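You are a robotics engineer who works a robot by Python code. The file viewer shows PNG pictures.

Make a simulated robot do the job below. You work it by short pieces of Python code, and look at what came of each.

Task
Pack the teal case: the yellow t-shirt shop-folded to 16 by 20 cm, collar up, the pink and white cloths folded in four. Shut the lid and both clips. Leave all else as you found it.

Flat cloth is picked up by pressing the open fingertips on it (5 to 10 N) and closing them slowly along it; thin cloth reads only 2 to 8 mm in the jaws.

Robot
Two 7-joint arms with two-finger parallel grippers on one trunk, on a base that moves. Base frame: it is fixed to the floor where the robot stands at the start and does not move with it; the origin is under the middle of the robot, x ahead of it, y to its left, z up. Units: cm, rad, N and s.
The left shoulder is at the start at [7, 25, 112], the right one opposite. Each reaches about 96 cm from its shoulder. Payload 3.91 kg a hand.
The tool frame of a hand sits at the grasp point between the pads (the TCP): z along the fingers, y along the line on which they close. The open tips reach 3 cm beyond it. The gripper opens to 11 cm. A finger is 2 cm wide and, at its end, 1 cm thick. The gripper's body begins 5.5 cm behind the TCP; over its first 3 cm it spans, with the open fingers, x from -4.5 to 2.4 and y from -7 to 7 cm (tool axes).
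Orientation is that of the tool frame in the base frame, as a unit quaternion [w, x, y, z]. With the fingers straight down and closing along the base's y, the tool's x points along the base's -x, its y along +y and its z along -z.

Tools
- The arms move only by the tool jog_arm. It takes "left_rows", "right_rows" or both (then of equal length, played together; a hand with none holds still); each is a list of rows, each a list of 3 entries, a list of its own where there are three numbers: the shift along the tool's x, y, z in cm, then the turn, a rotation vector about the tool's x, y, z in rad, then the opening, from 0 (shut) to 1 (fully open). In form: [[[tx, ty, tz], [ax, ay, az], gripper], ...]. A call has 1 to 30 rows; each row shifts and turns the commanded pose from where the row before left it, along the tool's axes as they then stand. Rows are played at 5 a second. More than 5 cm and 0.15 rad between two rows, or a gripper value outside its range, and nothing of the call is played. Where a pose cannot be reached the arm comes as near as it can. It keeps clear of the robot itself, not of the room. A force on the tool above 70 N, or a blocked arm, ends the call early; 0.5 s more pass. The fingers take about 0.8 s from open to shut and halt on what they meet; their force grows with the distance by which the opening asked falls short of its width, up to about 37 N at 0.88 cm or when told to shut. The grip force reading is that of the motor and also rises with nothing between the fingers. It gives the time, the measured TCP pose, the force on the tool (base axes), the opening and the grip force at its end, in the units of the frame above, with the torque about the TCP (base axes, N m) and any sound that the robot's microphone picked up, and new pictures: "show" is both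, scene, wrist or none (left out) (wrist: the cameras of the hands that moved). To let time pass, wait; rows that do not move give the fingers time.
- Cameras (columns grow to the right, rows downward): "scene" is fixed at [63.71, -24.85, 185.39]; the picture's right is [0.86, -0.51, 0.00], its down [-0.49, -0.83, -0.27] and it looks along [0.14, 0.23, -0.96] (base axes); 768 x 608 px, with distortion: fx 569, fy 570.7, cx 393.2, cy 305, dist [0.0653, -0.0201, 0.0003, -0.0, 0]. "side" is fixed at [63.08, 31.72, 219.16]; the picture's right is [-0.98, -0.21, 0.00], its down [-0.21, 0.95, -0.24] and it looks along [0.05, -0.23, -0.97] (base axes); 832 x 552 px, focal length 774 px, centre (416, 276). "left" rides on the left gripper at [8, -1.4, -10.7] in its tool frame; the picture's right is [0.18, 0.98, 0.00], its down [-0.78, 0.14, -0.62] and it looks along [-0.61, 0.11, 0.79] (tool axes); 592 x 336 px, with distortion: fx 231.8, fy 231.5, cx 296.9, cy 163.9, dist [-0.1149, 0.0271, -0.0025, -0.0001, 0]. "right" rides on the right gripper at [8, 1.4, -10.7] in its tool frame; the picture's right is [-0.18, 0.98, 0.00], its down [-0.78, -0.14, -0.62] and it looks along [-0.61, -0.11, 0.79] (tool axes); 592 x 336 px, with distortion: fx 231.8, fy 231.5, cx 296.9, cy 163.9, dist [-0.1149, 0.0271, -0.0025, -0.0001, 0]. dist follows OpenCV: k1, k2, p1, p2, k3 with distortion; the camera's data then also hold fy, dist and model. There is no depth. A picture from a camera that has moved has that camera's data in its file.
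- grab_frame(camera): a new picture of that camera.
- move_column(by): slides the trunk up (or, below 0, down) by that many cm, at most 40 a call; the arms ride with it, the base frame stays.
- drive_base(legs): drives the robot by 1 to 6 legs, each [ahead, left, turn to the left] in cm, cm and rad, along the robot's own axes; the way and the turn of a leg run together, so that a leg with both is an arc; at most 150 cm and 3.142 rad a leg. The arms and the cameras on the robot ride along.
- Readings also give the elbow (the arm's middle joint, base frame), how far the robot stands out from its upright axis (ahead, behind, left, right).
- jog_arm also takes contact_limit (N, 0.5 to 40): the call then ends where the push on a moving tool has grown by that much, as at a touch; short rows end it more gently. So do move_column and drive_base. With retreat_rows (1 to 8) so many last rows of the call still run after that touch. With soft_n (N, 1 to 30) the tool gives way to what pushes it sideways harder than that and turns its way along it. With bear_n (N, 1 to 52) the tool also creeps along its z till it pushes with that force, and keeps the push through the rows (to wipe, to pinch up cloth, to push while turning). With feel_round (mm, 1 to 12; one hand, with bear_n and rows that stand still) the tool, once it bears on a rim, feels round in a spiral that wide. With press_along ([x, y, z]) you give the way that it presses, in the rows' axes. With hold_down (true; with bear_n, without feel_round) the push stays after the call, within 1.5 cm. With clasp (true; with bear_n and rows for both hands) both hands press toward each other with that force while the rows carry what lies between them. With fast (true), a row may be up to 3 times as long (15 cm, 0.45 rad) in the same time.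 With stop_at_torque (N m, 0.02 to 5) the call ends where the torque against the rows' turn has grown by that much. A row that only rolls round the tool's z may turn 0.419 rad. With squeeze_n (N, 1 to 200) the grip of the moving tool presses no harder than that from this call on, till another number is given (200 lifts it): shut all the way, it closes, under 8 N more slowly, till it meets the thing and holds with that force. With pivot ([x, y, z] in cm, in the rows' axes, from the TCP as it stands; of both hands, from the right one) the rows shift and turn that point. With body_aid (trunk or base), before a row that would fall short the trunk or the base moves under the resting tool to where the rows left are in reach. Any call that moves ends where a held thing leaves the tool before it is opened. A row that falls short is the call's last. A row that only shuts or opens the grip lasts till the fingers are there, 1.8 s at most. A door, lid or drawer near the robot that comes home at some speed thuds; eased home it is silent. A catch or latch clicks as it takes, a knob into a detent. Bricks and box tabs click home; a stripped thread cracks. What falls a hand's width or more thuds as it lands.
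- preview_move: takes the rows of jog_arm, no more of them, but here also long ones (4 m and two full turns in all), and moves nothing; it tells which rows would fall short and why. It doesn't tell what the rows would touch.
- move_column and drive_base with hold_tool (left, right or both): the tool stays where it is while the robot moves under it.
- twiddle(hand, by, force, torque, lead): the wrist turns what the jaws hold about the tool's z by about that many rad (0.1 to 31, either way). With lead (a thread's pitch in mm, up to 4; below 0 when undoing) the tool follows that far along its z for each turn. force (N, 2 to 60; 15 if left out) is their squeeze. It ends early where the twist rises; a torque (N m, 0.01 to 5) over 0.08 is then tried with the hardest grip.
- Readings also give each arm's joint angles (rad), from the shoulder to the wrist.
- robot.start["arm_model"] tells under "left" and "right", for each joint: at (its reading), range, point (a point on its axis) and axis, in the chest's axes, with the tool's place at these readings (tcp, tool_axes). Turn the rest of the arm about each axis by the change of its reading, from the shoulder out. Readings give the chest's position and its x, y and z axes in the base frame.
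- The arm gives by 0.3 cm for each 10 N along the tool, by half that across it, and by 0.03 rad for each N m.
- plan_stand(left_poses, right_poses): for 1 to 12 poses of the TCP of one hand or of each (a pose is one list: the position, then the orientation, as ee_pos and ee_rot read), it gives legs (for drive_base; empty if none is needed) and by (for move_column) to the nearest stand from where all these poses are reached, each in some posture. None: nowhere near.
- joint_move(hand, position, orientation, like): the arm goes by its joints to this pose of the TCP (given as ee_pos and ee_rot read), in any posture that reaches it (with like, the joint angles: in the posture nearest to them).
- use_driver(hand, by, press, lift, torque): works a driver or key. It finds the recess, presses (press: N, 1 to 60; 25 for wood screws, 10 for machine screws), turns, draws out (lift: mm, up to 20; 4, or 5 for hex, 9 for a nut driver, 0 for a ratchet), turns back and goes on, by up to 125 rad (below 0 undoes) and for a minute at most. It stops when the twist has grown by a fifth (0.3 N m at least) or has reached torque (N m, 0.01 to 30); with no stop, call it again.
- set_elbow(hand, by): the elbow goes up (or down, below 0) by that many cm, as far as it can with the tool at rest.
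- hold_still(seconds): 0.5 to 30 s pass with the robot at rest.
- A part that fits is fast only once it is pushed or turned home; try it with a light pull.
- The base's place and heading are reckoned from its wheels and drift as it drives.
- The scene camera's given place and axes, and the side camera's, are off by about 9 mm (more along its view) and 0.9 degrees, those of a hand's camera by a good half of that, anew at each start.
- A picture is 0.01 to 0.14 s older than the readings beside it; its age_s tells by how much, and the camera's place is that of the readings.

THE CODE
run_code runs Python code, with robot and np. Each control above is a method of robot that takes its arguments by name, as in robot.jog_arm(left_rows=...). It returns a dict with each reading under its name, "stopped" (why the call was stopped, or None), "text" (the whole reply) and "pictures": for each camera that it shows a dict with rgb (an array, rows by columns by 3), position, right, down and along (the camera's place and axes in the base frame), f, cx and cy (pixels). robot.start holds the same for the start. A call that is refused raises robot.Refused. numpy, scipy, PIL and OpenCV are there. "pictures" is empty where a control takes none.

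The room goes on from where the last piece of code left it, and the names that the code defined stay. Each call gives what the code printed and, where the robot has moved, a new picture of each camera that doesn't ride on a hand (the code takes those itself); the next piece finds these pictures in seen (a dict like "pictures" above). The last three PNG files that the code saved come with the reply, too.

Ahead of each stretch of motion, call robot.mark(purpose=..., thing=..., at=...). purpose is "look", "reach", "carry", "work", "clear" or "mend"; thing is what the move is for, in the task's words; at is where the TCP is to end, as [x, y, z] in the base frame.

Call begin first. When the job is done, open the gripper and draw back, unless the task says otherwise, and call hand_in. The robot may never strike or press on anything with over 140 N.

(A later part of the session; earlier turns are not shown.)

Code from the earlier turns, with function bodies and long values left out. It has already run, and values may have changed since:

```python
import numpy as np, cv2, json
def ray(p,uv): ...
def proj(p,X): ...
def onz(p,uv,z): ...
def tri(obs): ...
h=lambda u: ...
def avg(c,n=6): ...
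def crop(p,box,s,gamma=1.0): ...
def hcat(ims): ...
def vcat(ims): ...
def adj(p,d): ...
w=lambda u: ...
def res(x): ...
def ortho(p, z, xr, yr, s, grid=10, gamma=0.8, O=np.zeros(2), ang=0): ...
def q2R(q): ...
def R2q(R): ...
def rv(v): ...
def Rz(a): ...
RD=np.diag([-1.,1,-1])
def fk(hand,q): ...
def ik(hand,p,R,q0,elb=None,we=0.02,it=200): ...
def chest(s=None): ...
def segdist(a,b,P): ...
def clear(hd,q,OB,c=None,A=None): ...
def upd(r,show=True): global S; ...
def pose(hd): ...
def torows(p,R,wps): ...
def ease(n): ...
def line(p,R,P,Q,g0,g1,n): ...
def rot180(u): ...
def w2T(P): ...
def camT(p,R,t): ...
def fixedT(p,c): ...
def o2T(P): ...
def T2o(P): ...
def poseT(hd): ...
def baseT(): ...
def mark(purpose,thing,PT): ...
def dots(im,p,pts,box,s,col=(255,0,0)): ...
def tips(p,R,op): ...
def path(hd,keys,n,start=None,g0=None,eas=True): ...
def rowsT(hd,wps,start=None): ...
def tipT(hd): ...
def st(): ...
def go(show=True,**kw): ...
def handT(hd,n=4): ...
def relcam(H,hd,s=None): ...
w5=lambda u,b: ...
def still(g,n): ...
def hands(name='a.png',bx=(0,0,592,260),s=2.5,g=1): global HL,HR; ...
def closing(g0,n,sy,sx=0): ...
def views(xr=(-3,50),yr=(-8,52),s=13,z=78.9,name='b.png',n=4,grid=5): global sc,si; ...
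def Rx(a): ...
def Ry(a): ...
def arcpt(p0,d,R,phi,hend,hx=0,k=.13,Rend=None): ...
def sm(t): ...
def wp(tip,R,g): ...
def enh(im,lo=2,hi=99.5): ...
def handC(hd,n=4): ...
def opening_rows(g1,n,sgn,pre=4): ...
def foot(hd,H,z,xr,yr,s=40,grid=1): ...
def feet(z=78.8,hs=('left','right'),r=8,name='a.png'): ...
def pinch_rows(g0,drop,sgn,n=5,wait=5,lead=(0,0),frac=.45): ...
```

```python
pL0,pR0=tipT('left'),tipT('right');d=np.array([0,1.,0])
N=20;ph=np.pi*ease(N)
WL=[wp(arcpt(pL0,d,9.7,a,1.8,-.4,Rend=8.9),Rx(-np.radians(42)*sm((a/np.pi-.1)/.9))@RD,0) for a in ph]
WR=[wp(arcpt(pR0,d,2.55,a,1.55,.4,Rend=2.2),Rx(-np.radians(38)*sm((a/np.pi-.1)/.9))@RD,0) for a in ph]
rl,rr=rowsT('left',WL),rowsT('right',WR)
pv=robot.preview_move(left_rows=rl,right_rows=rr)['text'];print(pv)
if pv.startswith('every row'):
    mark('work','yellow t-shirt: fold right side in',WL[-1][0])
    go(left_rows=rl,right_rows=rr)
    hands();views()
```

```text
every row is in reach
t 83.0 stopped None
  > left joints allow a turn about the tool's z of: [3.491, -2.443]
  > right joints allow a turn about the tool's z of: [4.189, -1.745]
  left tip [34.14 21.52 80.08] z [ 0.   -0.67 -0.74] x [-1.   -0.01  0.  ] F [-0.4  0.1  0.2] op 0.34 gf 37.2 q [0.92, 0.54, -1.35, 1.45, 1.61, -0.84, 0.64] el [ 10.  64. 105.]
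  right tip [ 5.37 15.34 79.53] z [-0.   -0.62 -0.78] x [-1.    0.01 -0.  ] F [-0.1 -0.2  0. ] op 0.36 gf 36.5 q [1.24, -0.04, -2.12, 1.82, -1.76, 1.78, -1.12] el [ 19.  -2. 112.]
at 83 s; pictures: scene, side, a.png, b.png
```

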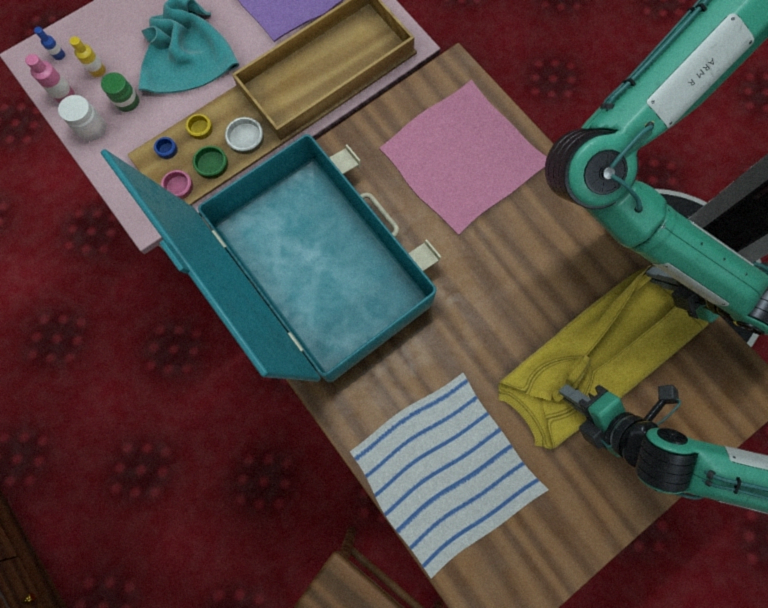

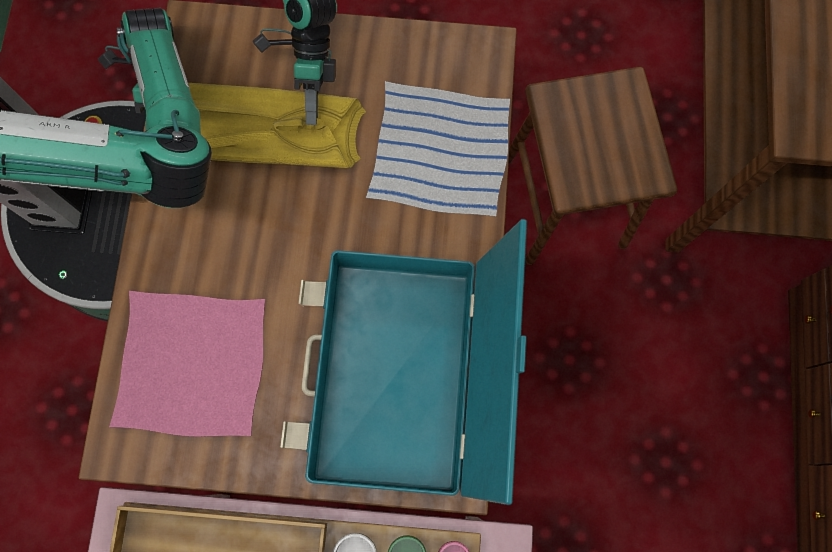

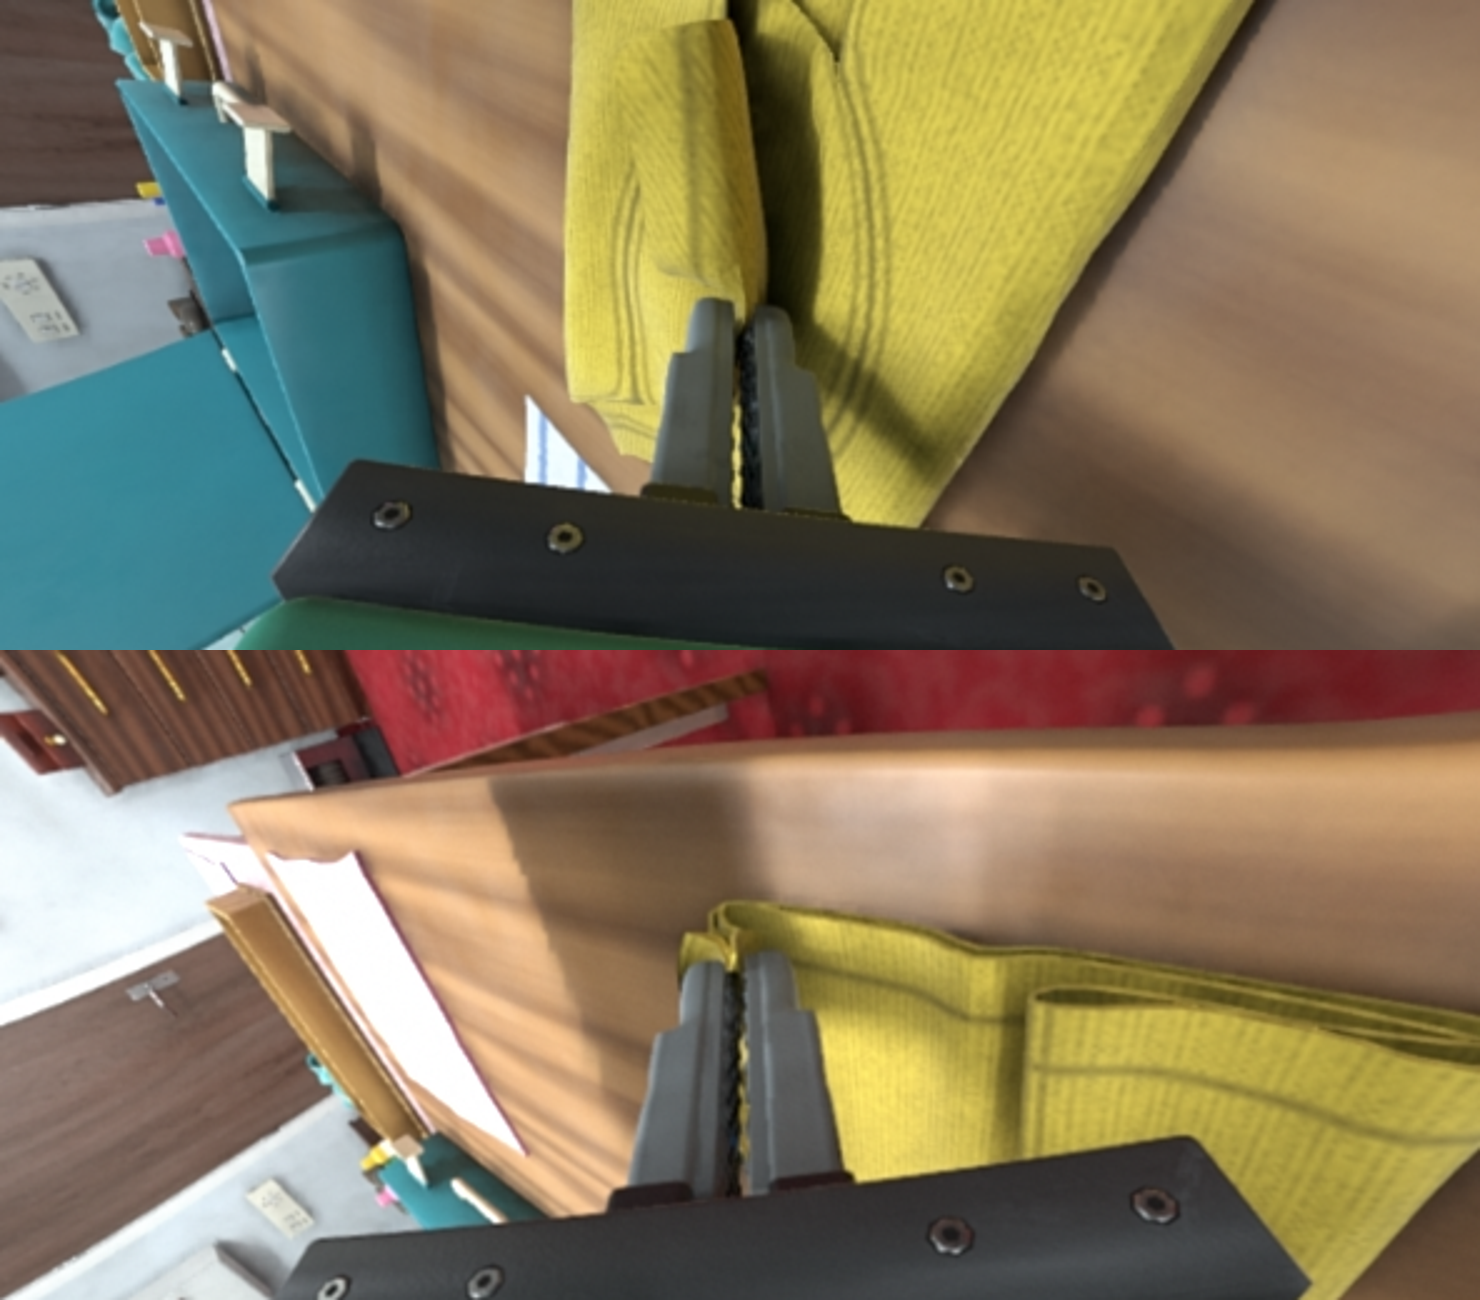

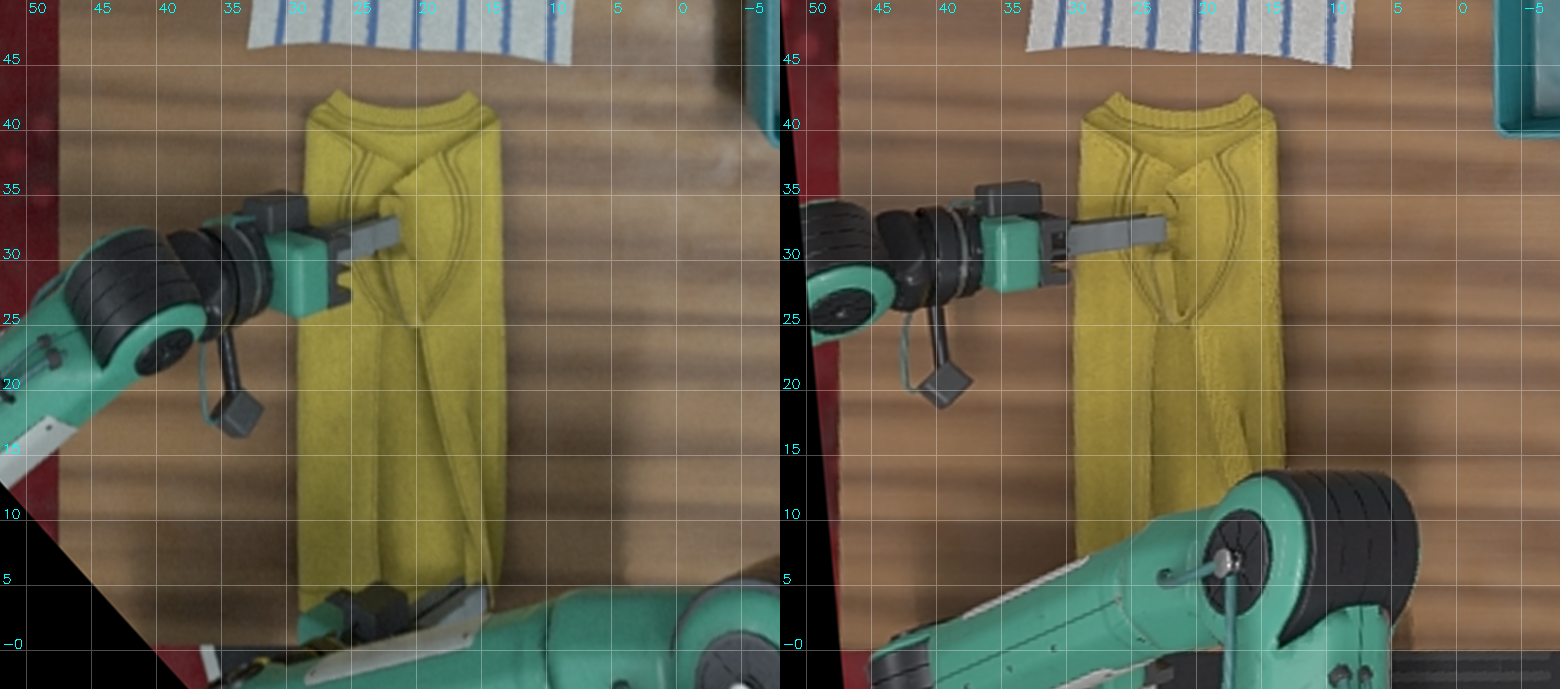

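```python
HR=handT('right',8);enh(crop(HR,(250,80,450,190),7)).save('a.png')
CR=handC('right');ortho(CR,78.9,(-2,14),(8,32),45,1).save('b.png')
```

```text
at 83 s; pictures: a.png, b.png
```

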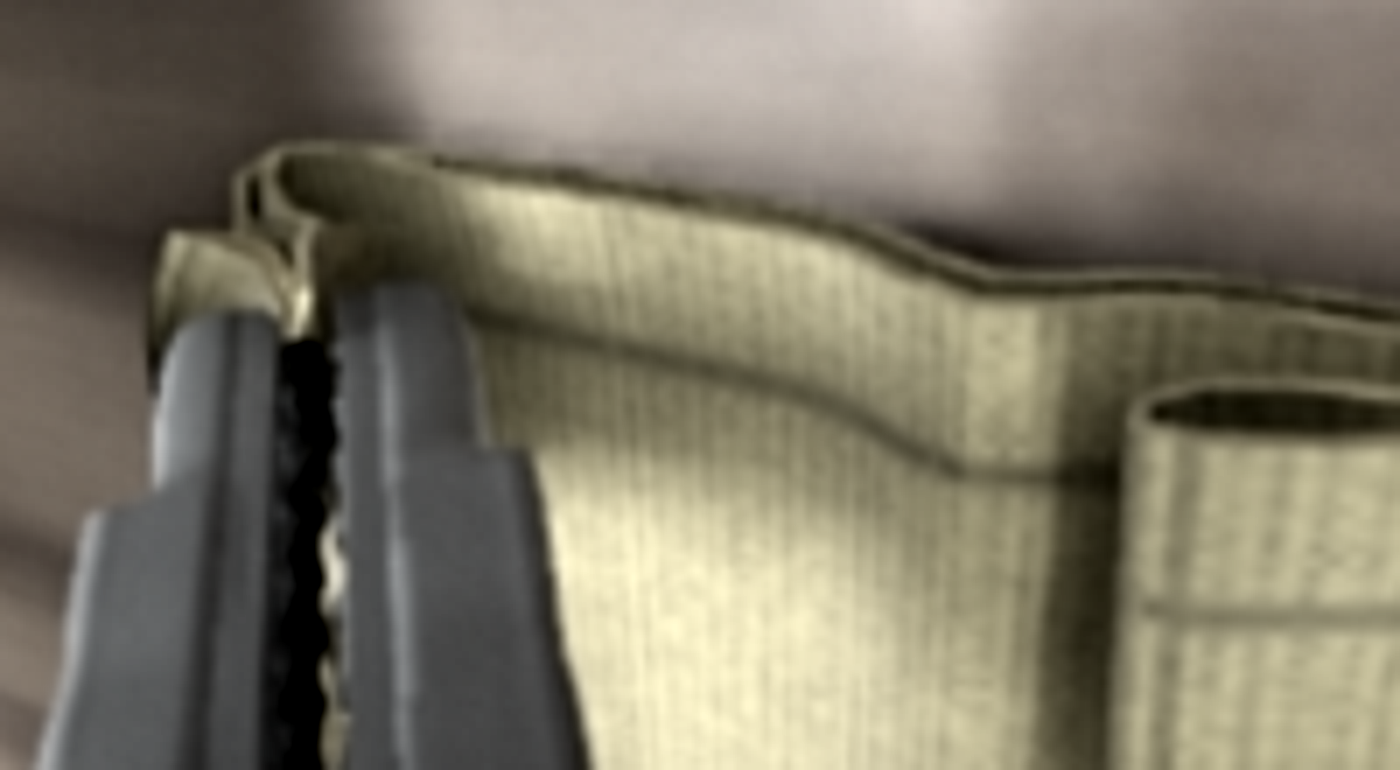

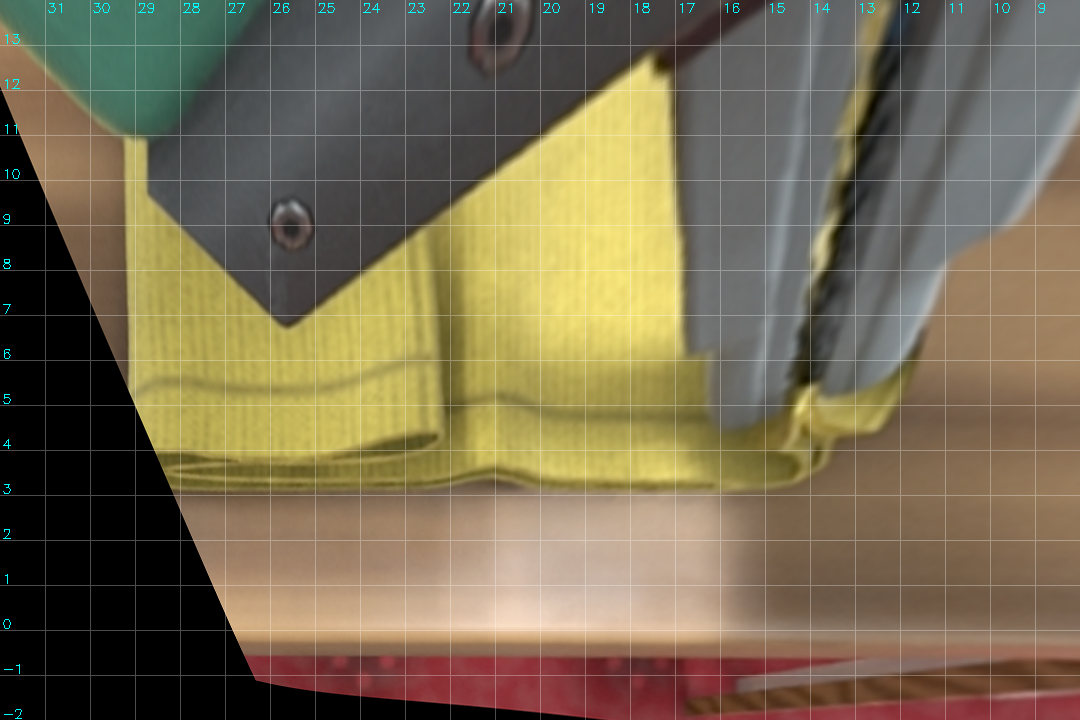

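```python
def release(hd,d,g=1.8,fw=2.8,out=5.5,up=2,rise=.25,R2=None):
    p,R=tipT(hd),poseT(hd)[1];d=np.array(d,float);z=np.array([0,0,1.])
    W=path(hd,[(.3,p+.2*d+rise*z,R,g),(.7,p+fw*d+(rise+.1)*z,R,g),(1,p+out*d+up*z,R if R2 is None else R2,g)],9,eas=False)
    return [(a,b,(1.0 if i==0 else g)/11) for i,(a,b,c) in enumerate(W)]
wl=release('left',(0,1,0),fw=3.5,out=6.5,rise=.2);wr=release('right',(0,1,0),g=1.6,fw=3.2,out=5.5,rise=.25)
mark('clear','yellow t-shirt: let go of the right flap',wl[-1][0])
go(left_rows=rowsT('left',wl),right_rows=rowsT('right',wr))
hands();views()
```

```text
t 85.4 stopped None
  > left joints allow a turn about the tool's z of: [3.491, -2.443]
  > right joints allow a turn about the tool's z of: [4.189, -1.745]
  left tip [34.18 28.02 82.13] z [ 0.   -0.67 -0.74] x [-1.   -0.01  0.  ] F [0.1 0.2 0.4] op 1.85 gf 0.2 q [0.92, 0.67, -1.31, 1.51, 1.7, -0.89, 0.56] el [  8.  68. 107.]
  right tip [ 5.27 20.86 81.61] z [-0.   -0.62 -0.78] x [-1.    0.01 -0.  ] F [-0.5 -0.1  0.1] op 1.57 gf 0.2 q [1.29, -0.18, -2.09, 1.72, -1.65, 1.78, -1.12] el [ 19.   4. 114.]
at 85 s; pictures: scene, side, a.png, b.png
```

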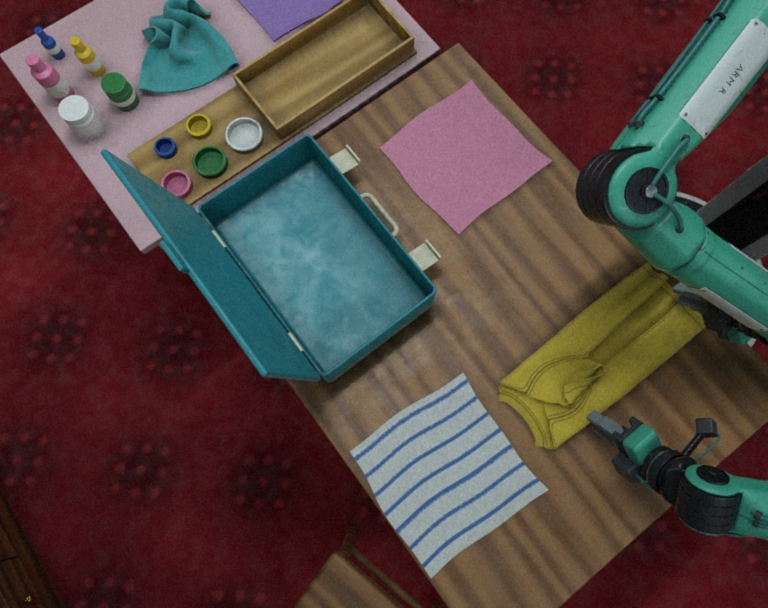

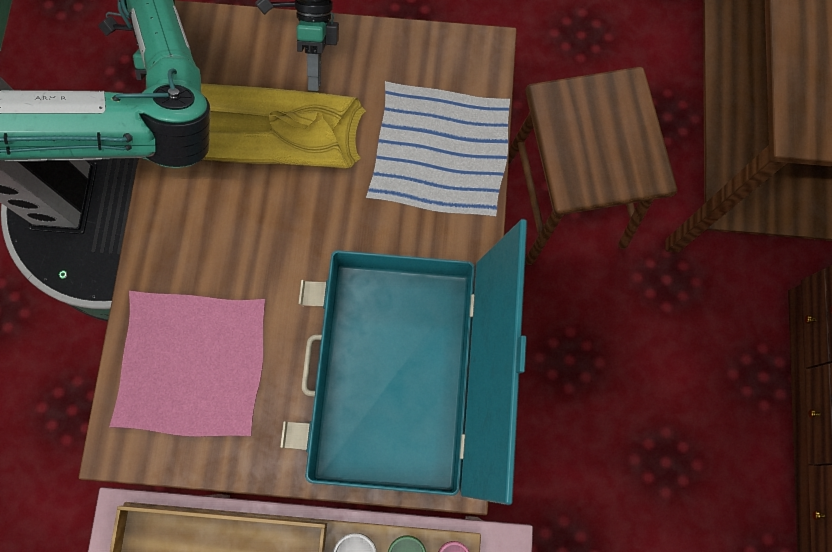

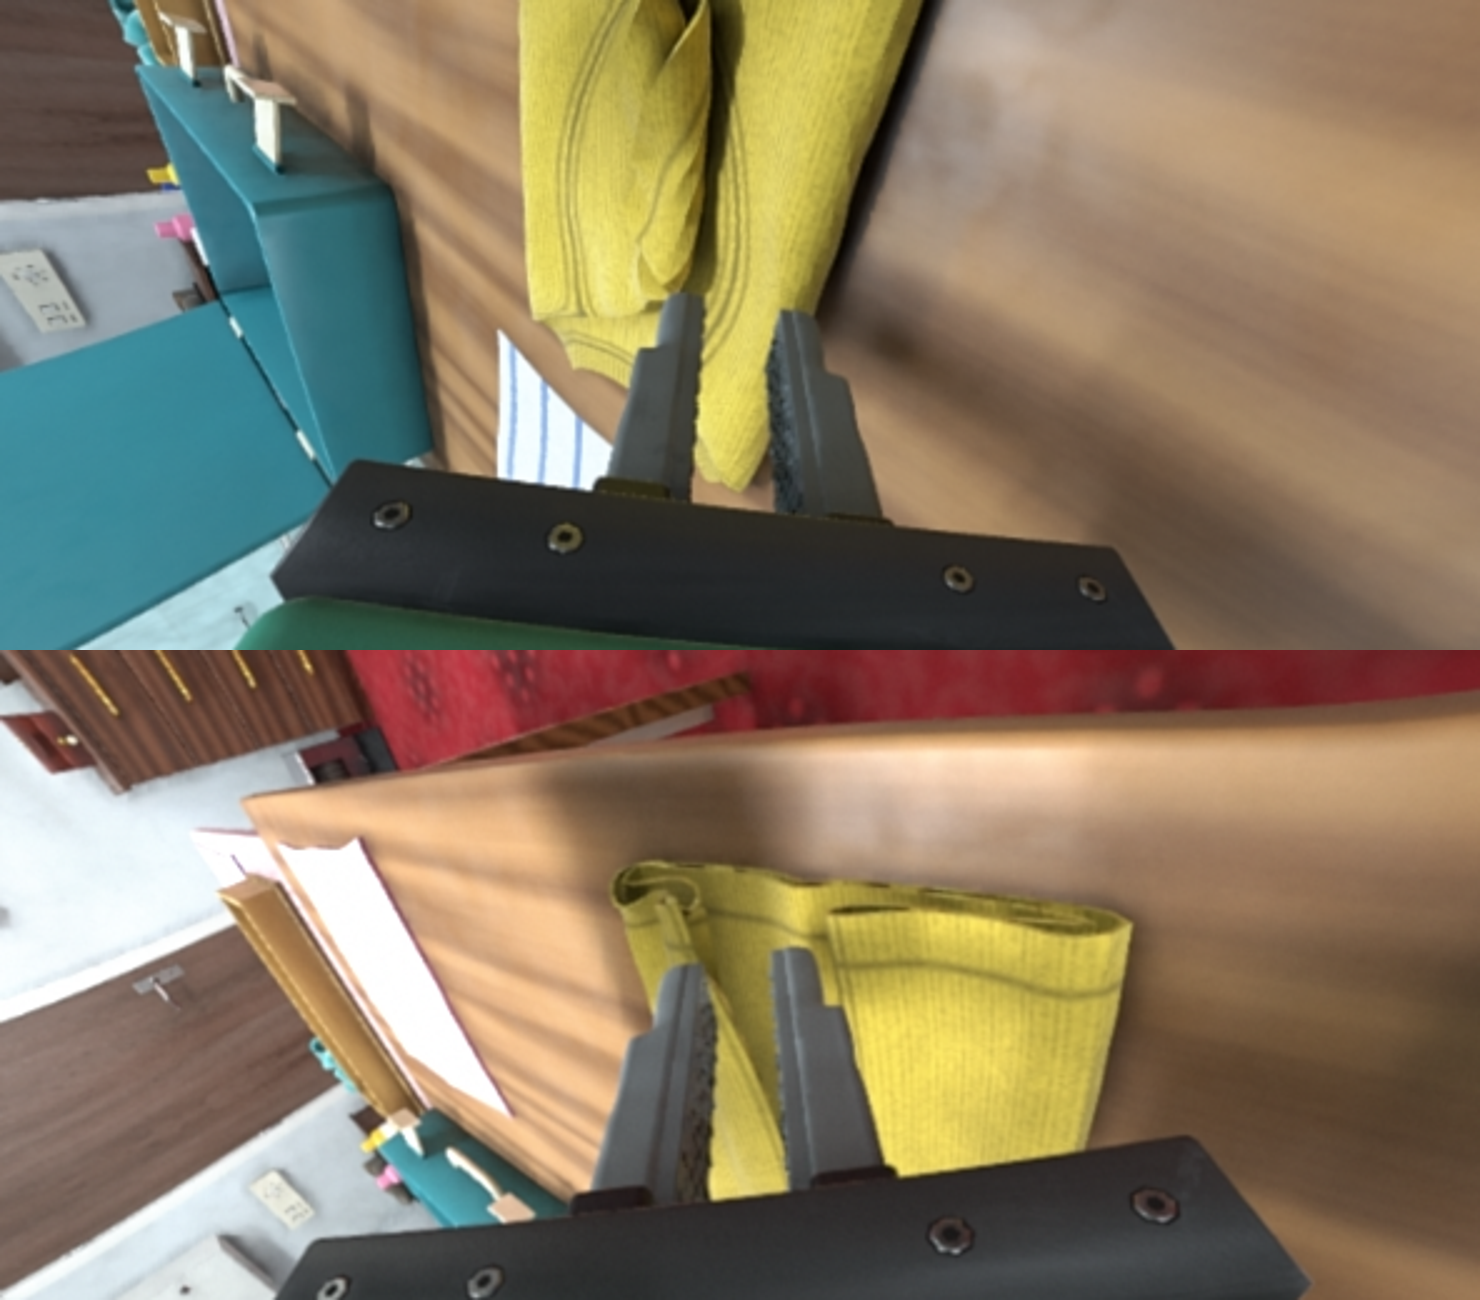

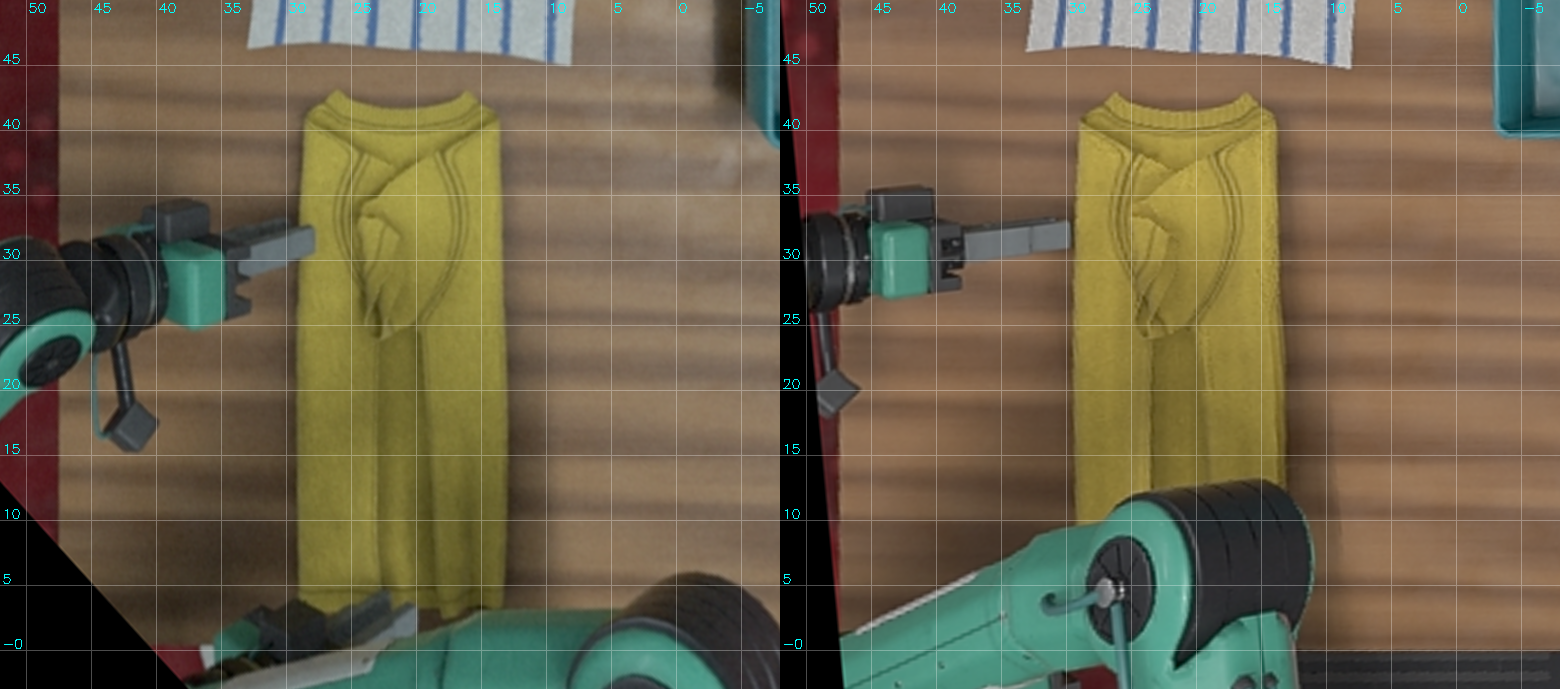

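```python
RS=Rz(-np.pi/2)@RD
RSL=Rx(np.radians(-13))@RS;RSR=Rx(np.radians(13))@RS
wl=path('left',[(.55,(37.5,29,85),Rx(np.radians(-25))@Rz(-.9)@RD,3.5),(1,(38.85,26.8,81.6),RSL,4.5)],19)
wr=path('right',[(.55,(23,15.5,86),Rx(np.radians(-3))@Rz(-.85)@RD,3.3),(.85,(35.5,15,84.5),Rx(np.radians(10))@Rz(-1.38)@RD,4.5),(1,(37.7,15.2,81.3),RSR,4.5)],19)
def gsteps(W,g0,g1,a,b):
    # opening goes from g0 to g1 between rows a and b
    return [(p,R,(g0+(g1-g0)*np.clip((i-a+1)/(b-a+1),0,1))/11) for i,(p,R,_) in enumerate(W)]
wl=gsteps(wl,1.8,4.5,5,9);wr=gsteps(wr,1.6,4.5,5,9)
rl,rr=rowsT('left',wl),rowsT('right',wr)
pv=robot.preview_move(left_rows=rl,right_rows=rr)['text'];print(pv)
# preview of the whole fold too
def halffold(pL,pR,RL,RR,R_,Rend,hend,tilt,N):
    d=np.array([-1.,0,0]);ph=np.pi*ease(N)
    return [[wp(arcpt(p,d,R_,a,hend,-1.0,k=.15,Rend=Rend),Ry(-np.radians(tilt)*sm((a/np.pi-.3)/.7))@R,0) for a in ph] for p,R in((pL,RL),(pR,RR))]
FL,FR=halffold(np.array([37,26.8,79.1]),np.array([35.8,15.2,78.8]),RSL,RSR,12.5,12,2,25,11)
print(robot.preview_move(left_rows=torows(*poseT('left'),wl+FL),right_rows=torows(*poseT('right'),wr+FR))['text'])
```

```text
every row is in reach
every row is in reach
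at 85 s; pictures: scene, side
```

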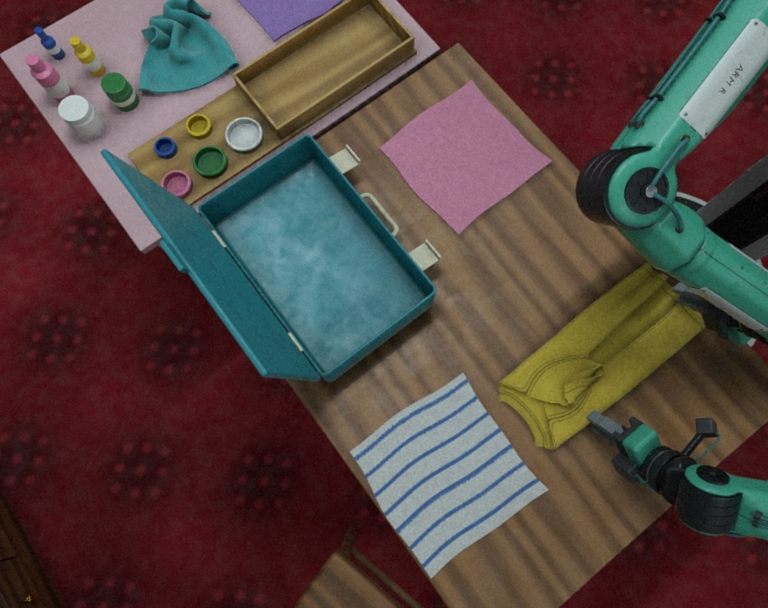

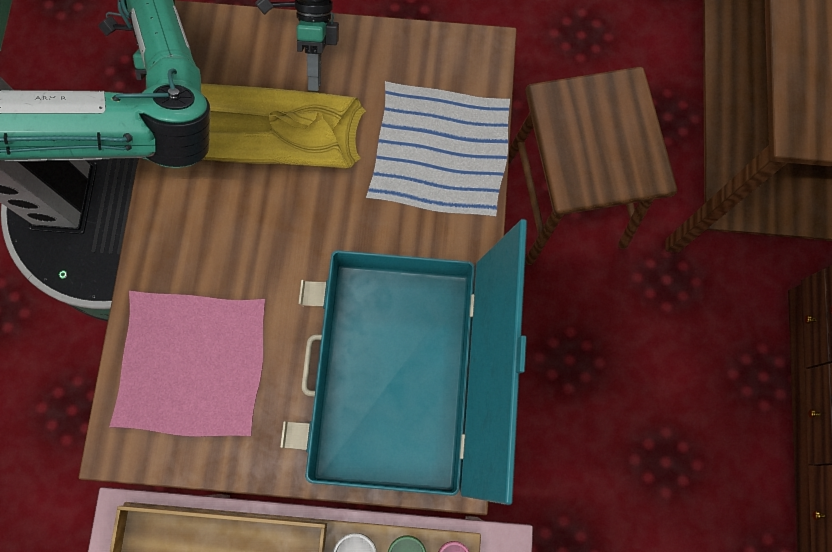

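```python
mark('reach','yellow t-shirt: both shoulders',wl[-1][0])
go(left_rows=rl,right_rows=rr)
views();feet(z=79.2);hands('c.png')
```

```text
t 90.2 stopped None
  > left joints allow a turn about the tool's z of: [2.269, -3.665]
  > right joints allow a turn about the tool's z of: [3.665, -2.269]
  left tip [38.78 26.86 81.58] z [-0.   -0.22 -0.97] x [-0.    0.97 -0.22] F [-0.3  0.1 -0.1] op 4.48 gf 0.0 q [1.17, 0.44, -1.54, 1.36, 1.38, -1.18, -0.65] el [ 16.  60. 112.]
  right tip [37.8  15.28 81.11] z [-0.    0.23 -0.97] x [-0.    0.97  0.23] F [0.1 0.2 0.2] op 4.45 gf 0.1 q [1.23, 0.4, -1.66, 1.36, -1.7, 1.1, -0.61] el [ 17. -19. 113.]
at 90 s; pictures: scene, side, b.png, a.png, c.png
```

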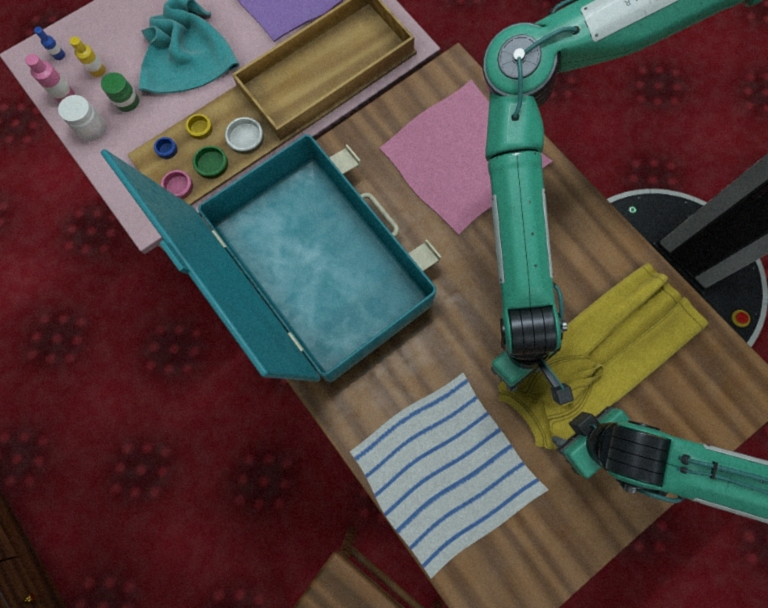

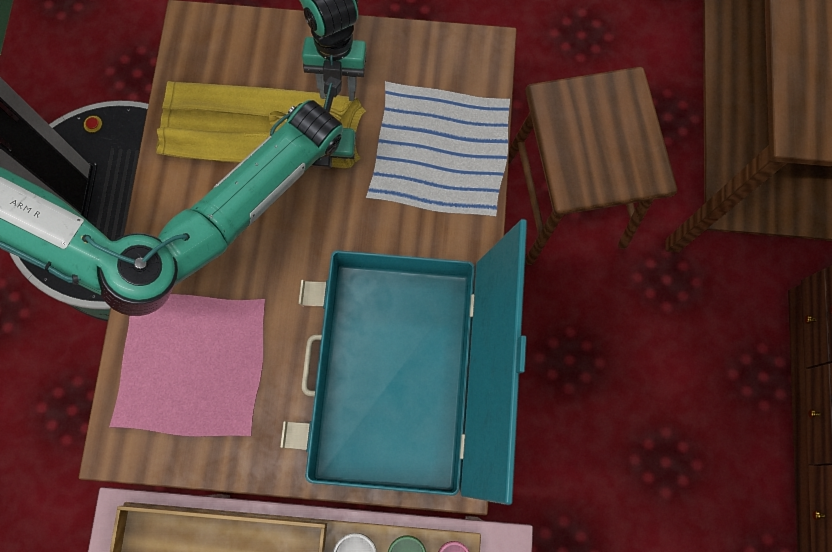

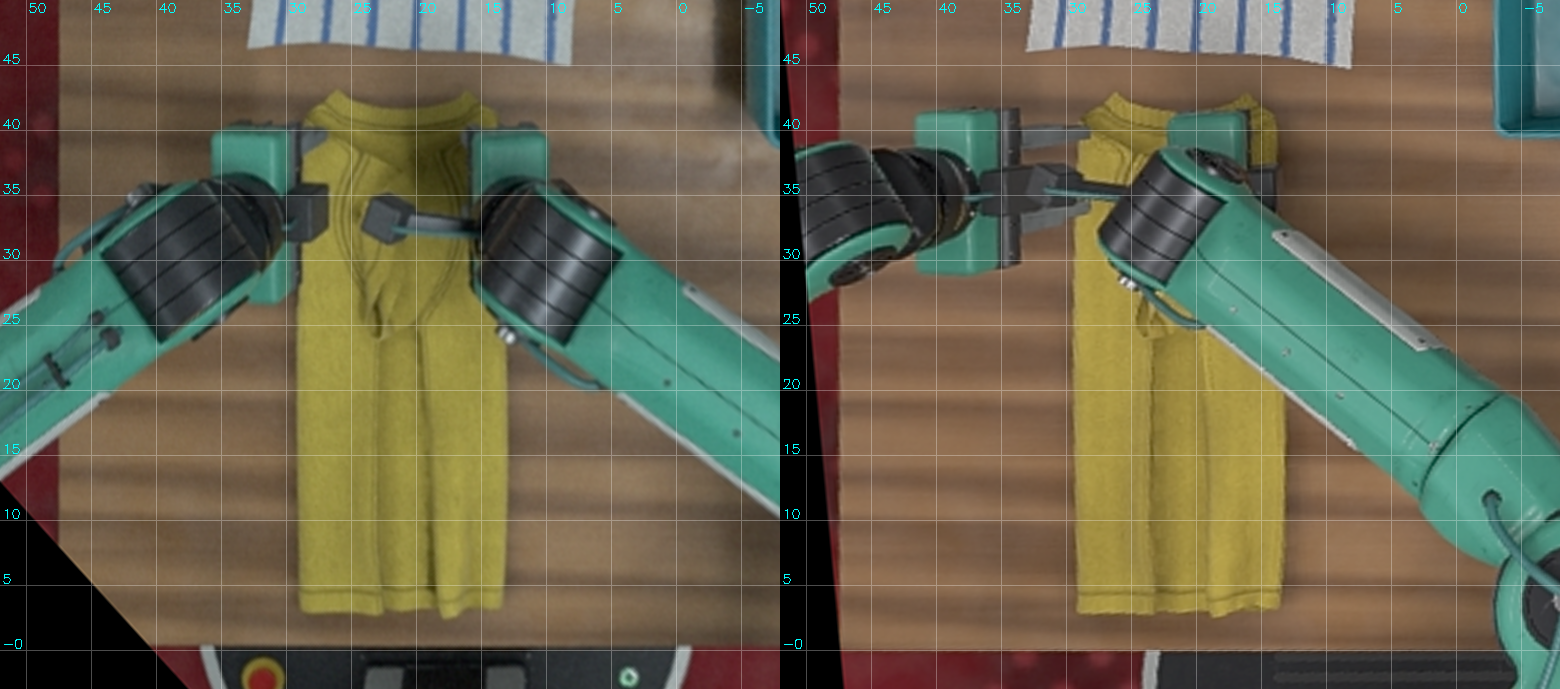

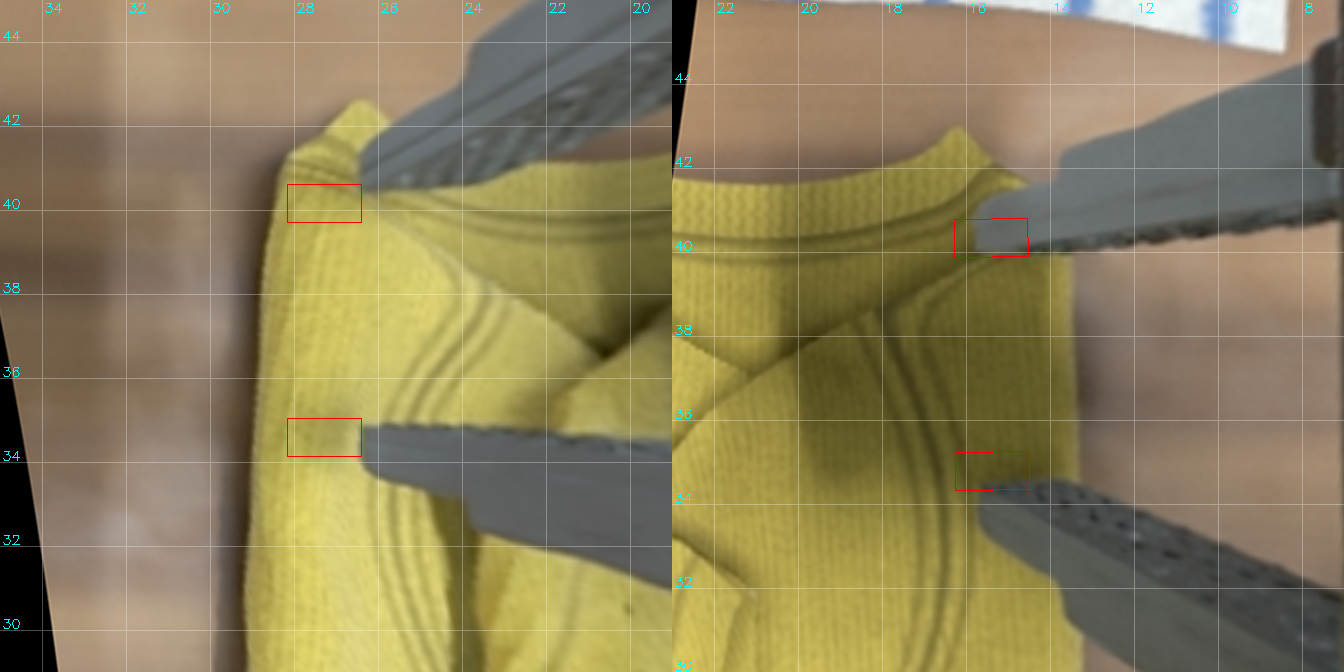

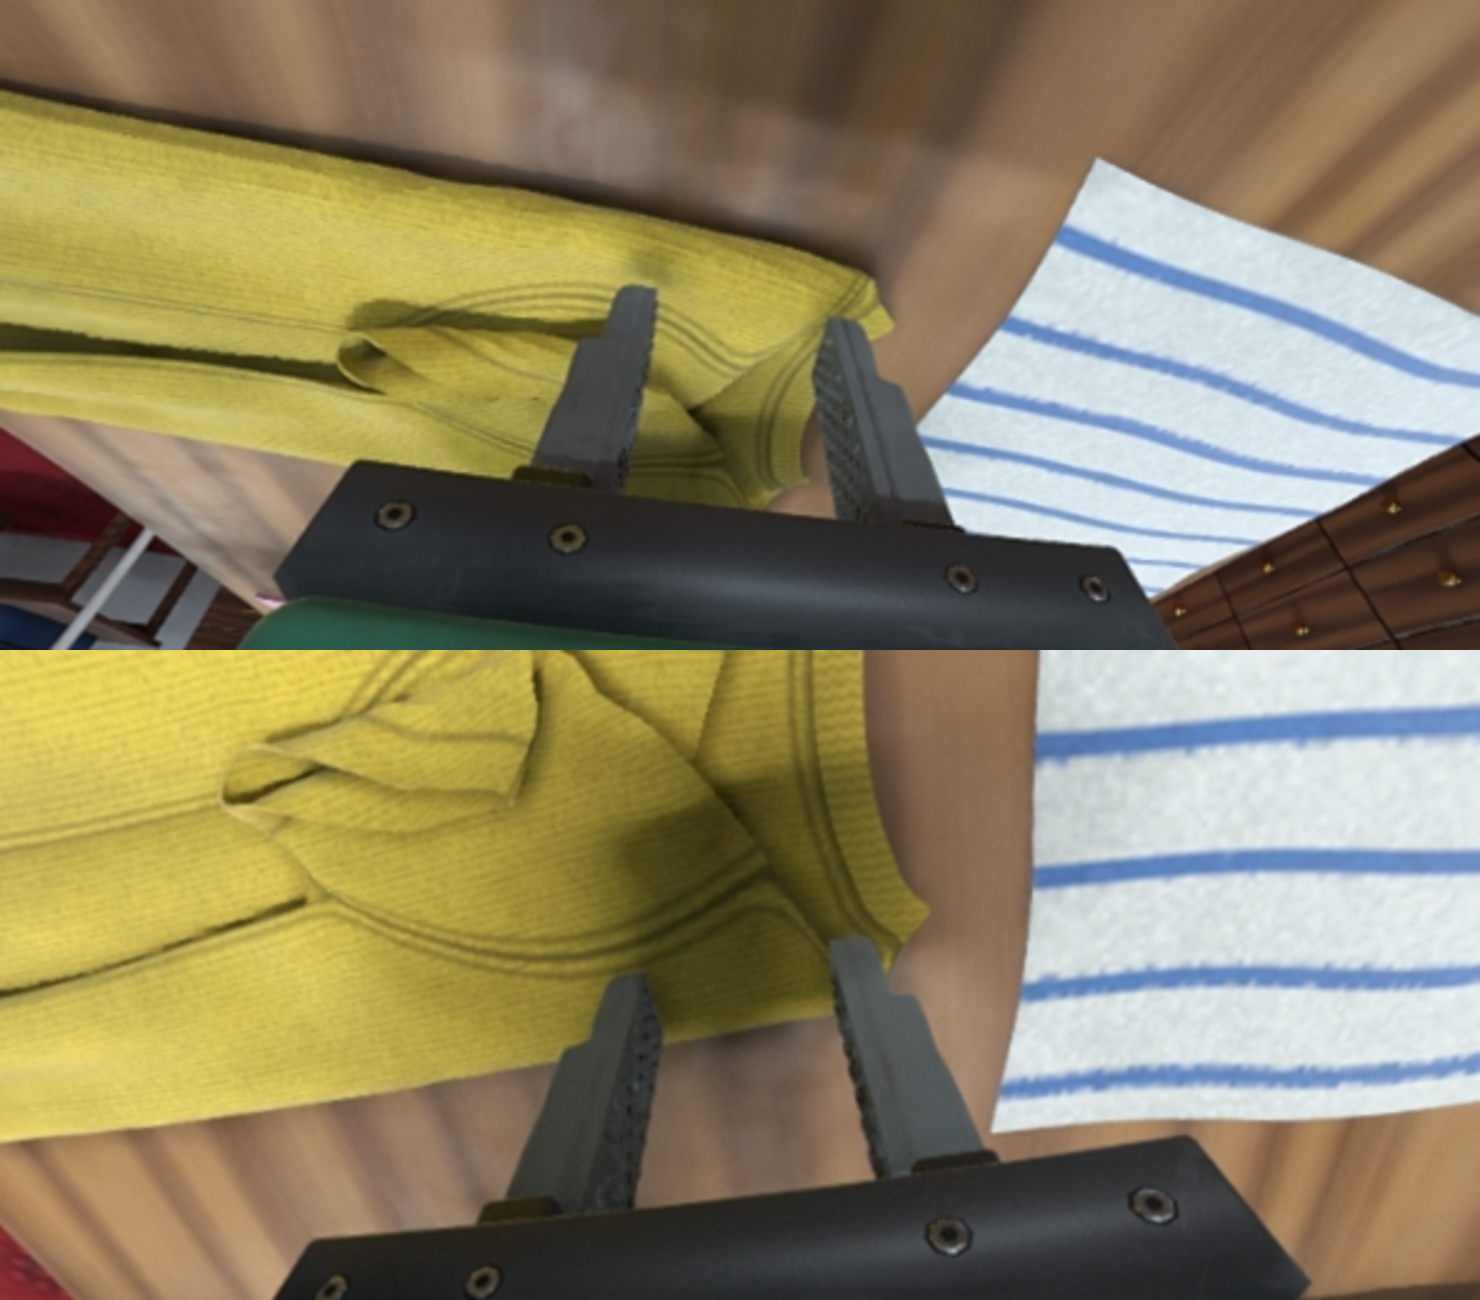

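```python
wl=path('left',[(1,(38.4,26.45,79.7),RSL,4.5)],3);wr=path('right',[(1,(37.1,15.05,79.35),RSR,4.5)],3)
mark('work','yellow t-shirt: pinch both shoulders',wl[-1][0])
go(left_rows=rowsT('left',wl),right_rows=rowsT('right',wr),show=False)
go(left_rows=still(4.5,6)+closing(4.5,9,-1.9),right_rows=still(4.5,6)+closing(4.5,9,-1.9),bear_n=8)
hands(bx=(130,10,470,210),s=4);views()
```

```text
t 91.3 stopped None
  > left joints allow a turn about the tool's z of: [2.269, -4.363]
  > right joints allow a turn about the tool's z of: [3.665, -2.269]
t 94.8 stopped None
  > left joints allow a turn about the tool's z of: [2.269, -4.189]
  > right joints allow a turn about the tool's z of: [3.665, -2.443]
  left tip [36.71 26.14 79.  ] z [ 0.01 -0.23 -0.97] x [ 0.    0.97 -0.23] F [ 2.2 -0.5  8.3] op 0.64 gf 11.4 q [1.12, 0.44, -1.55, 1.4, 1.32, -1.14, -0.62] el [ 15.  60. 110.]
  right tip [35.36 15.42 78.61] z [ 0.    0.22 -0.97] x [0.   0.97 0.22] F [2.2 0.2 8.2] op 0.28 gf 37.2 q [1.2, 0.41, -1.68, 1.42, -1.77, 1.06, -0.55] el [ 16. -19. 112.]
at 95 s; pictures: scene, side, a.png, b.png
```

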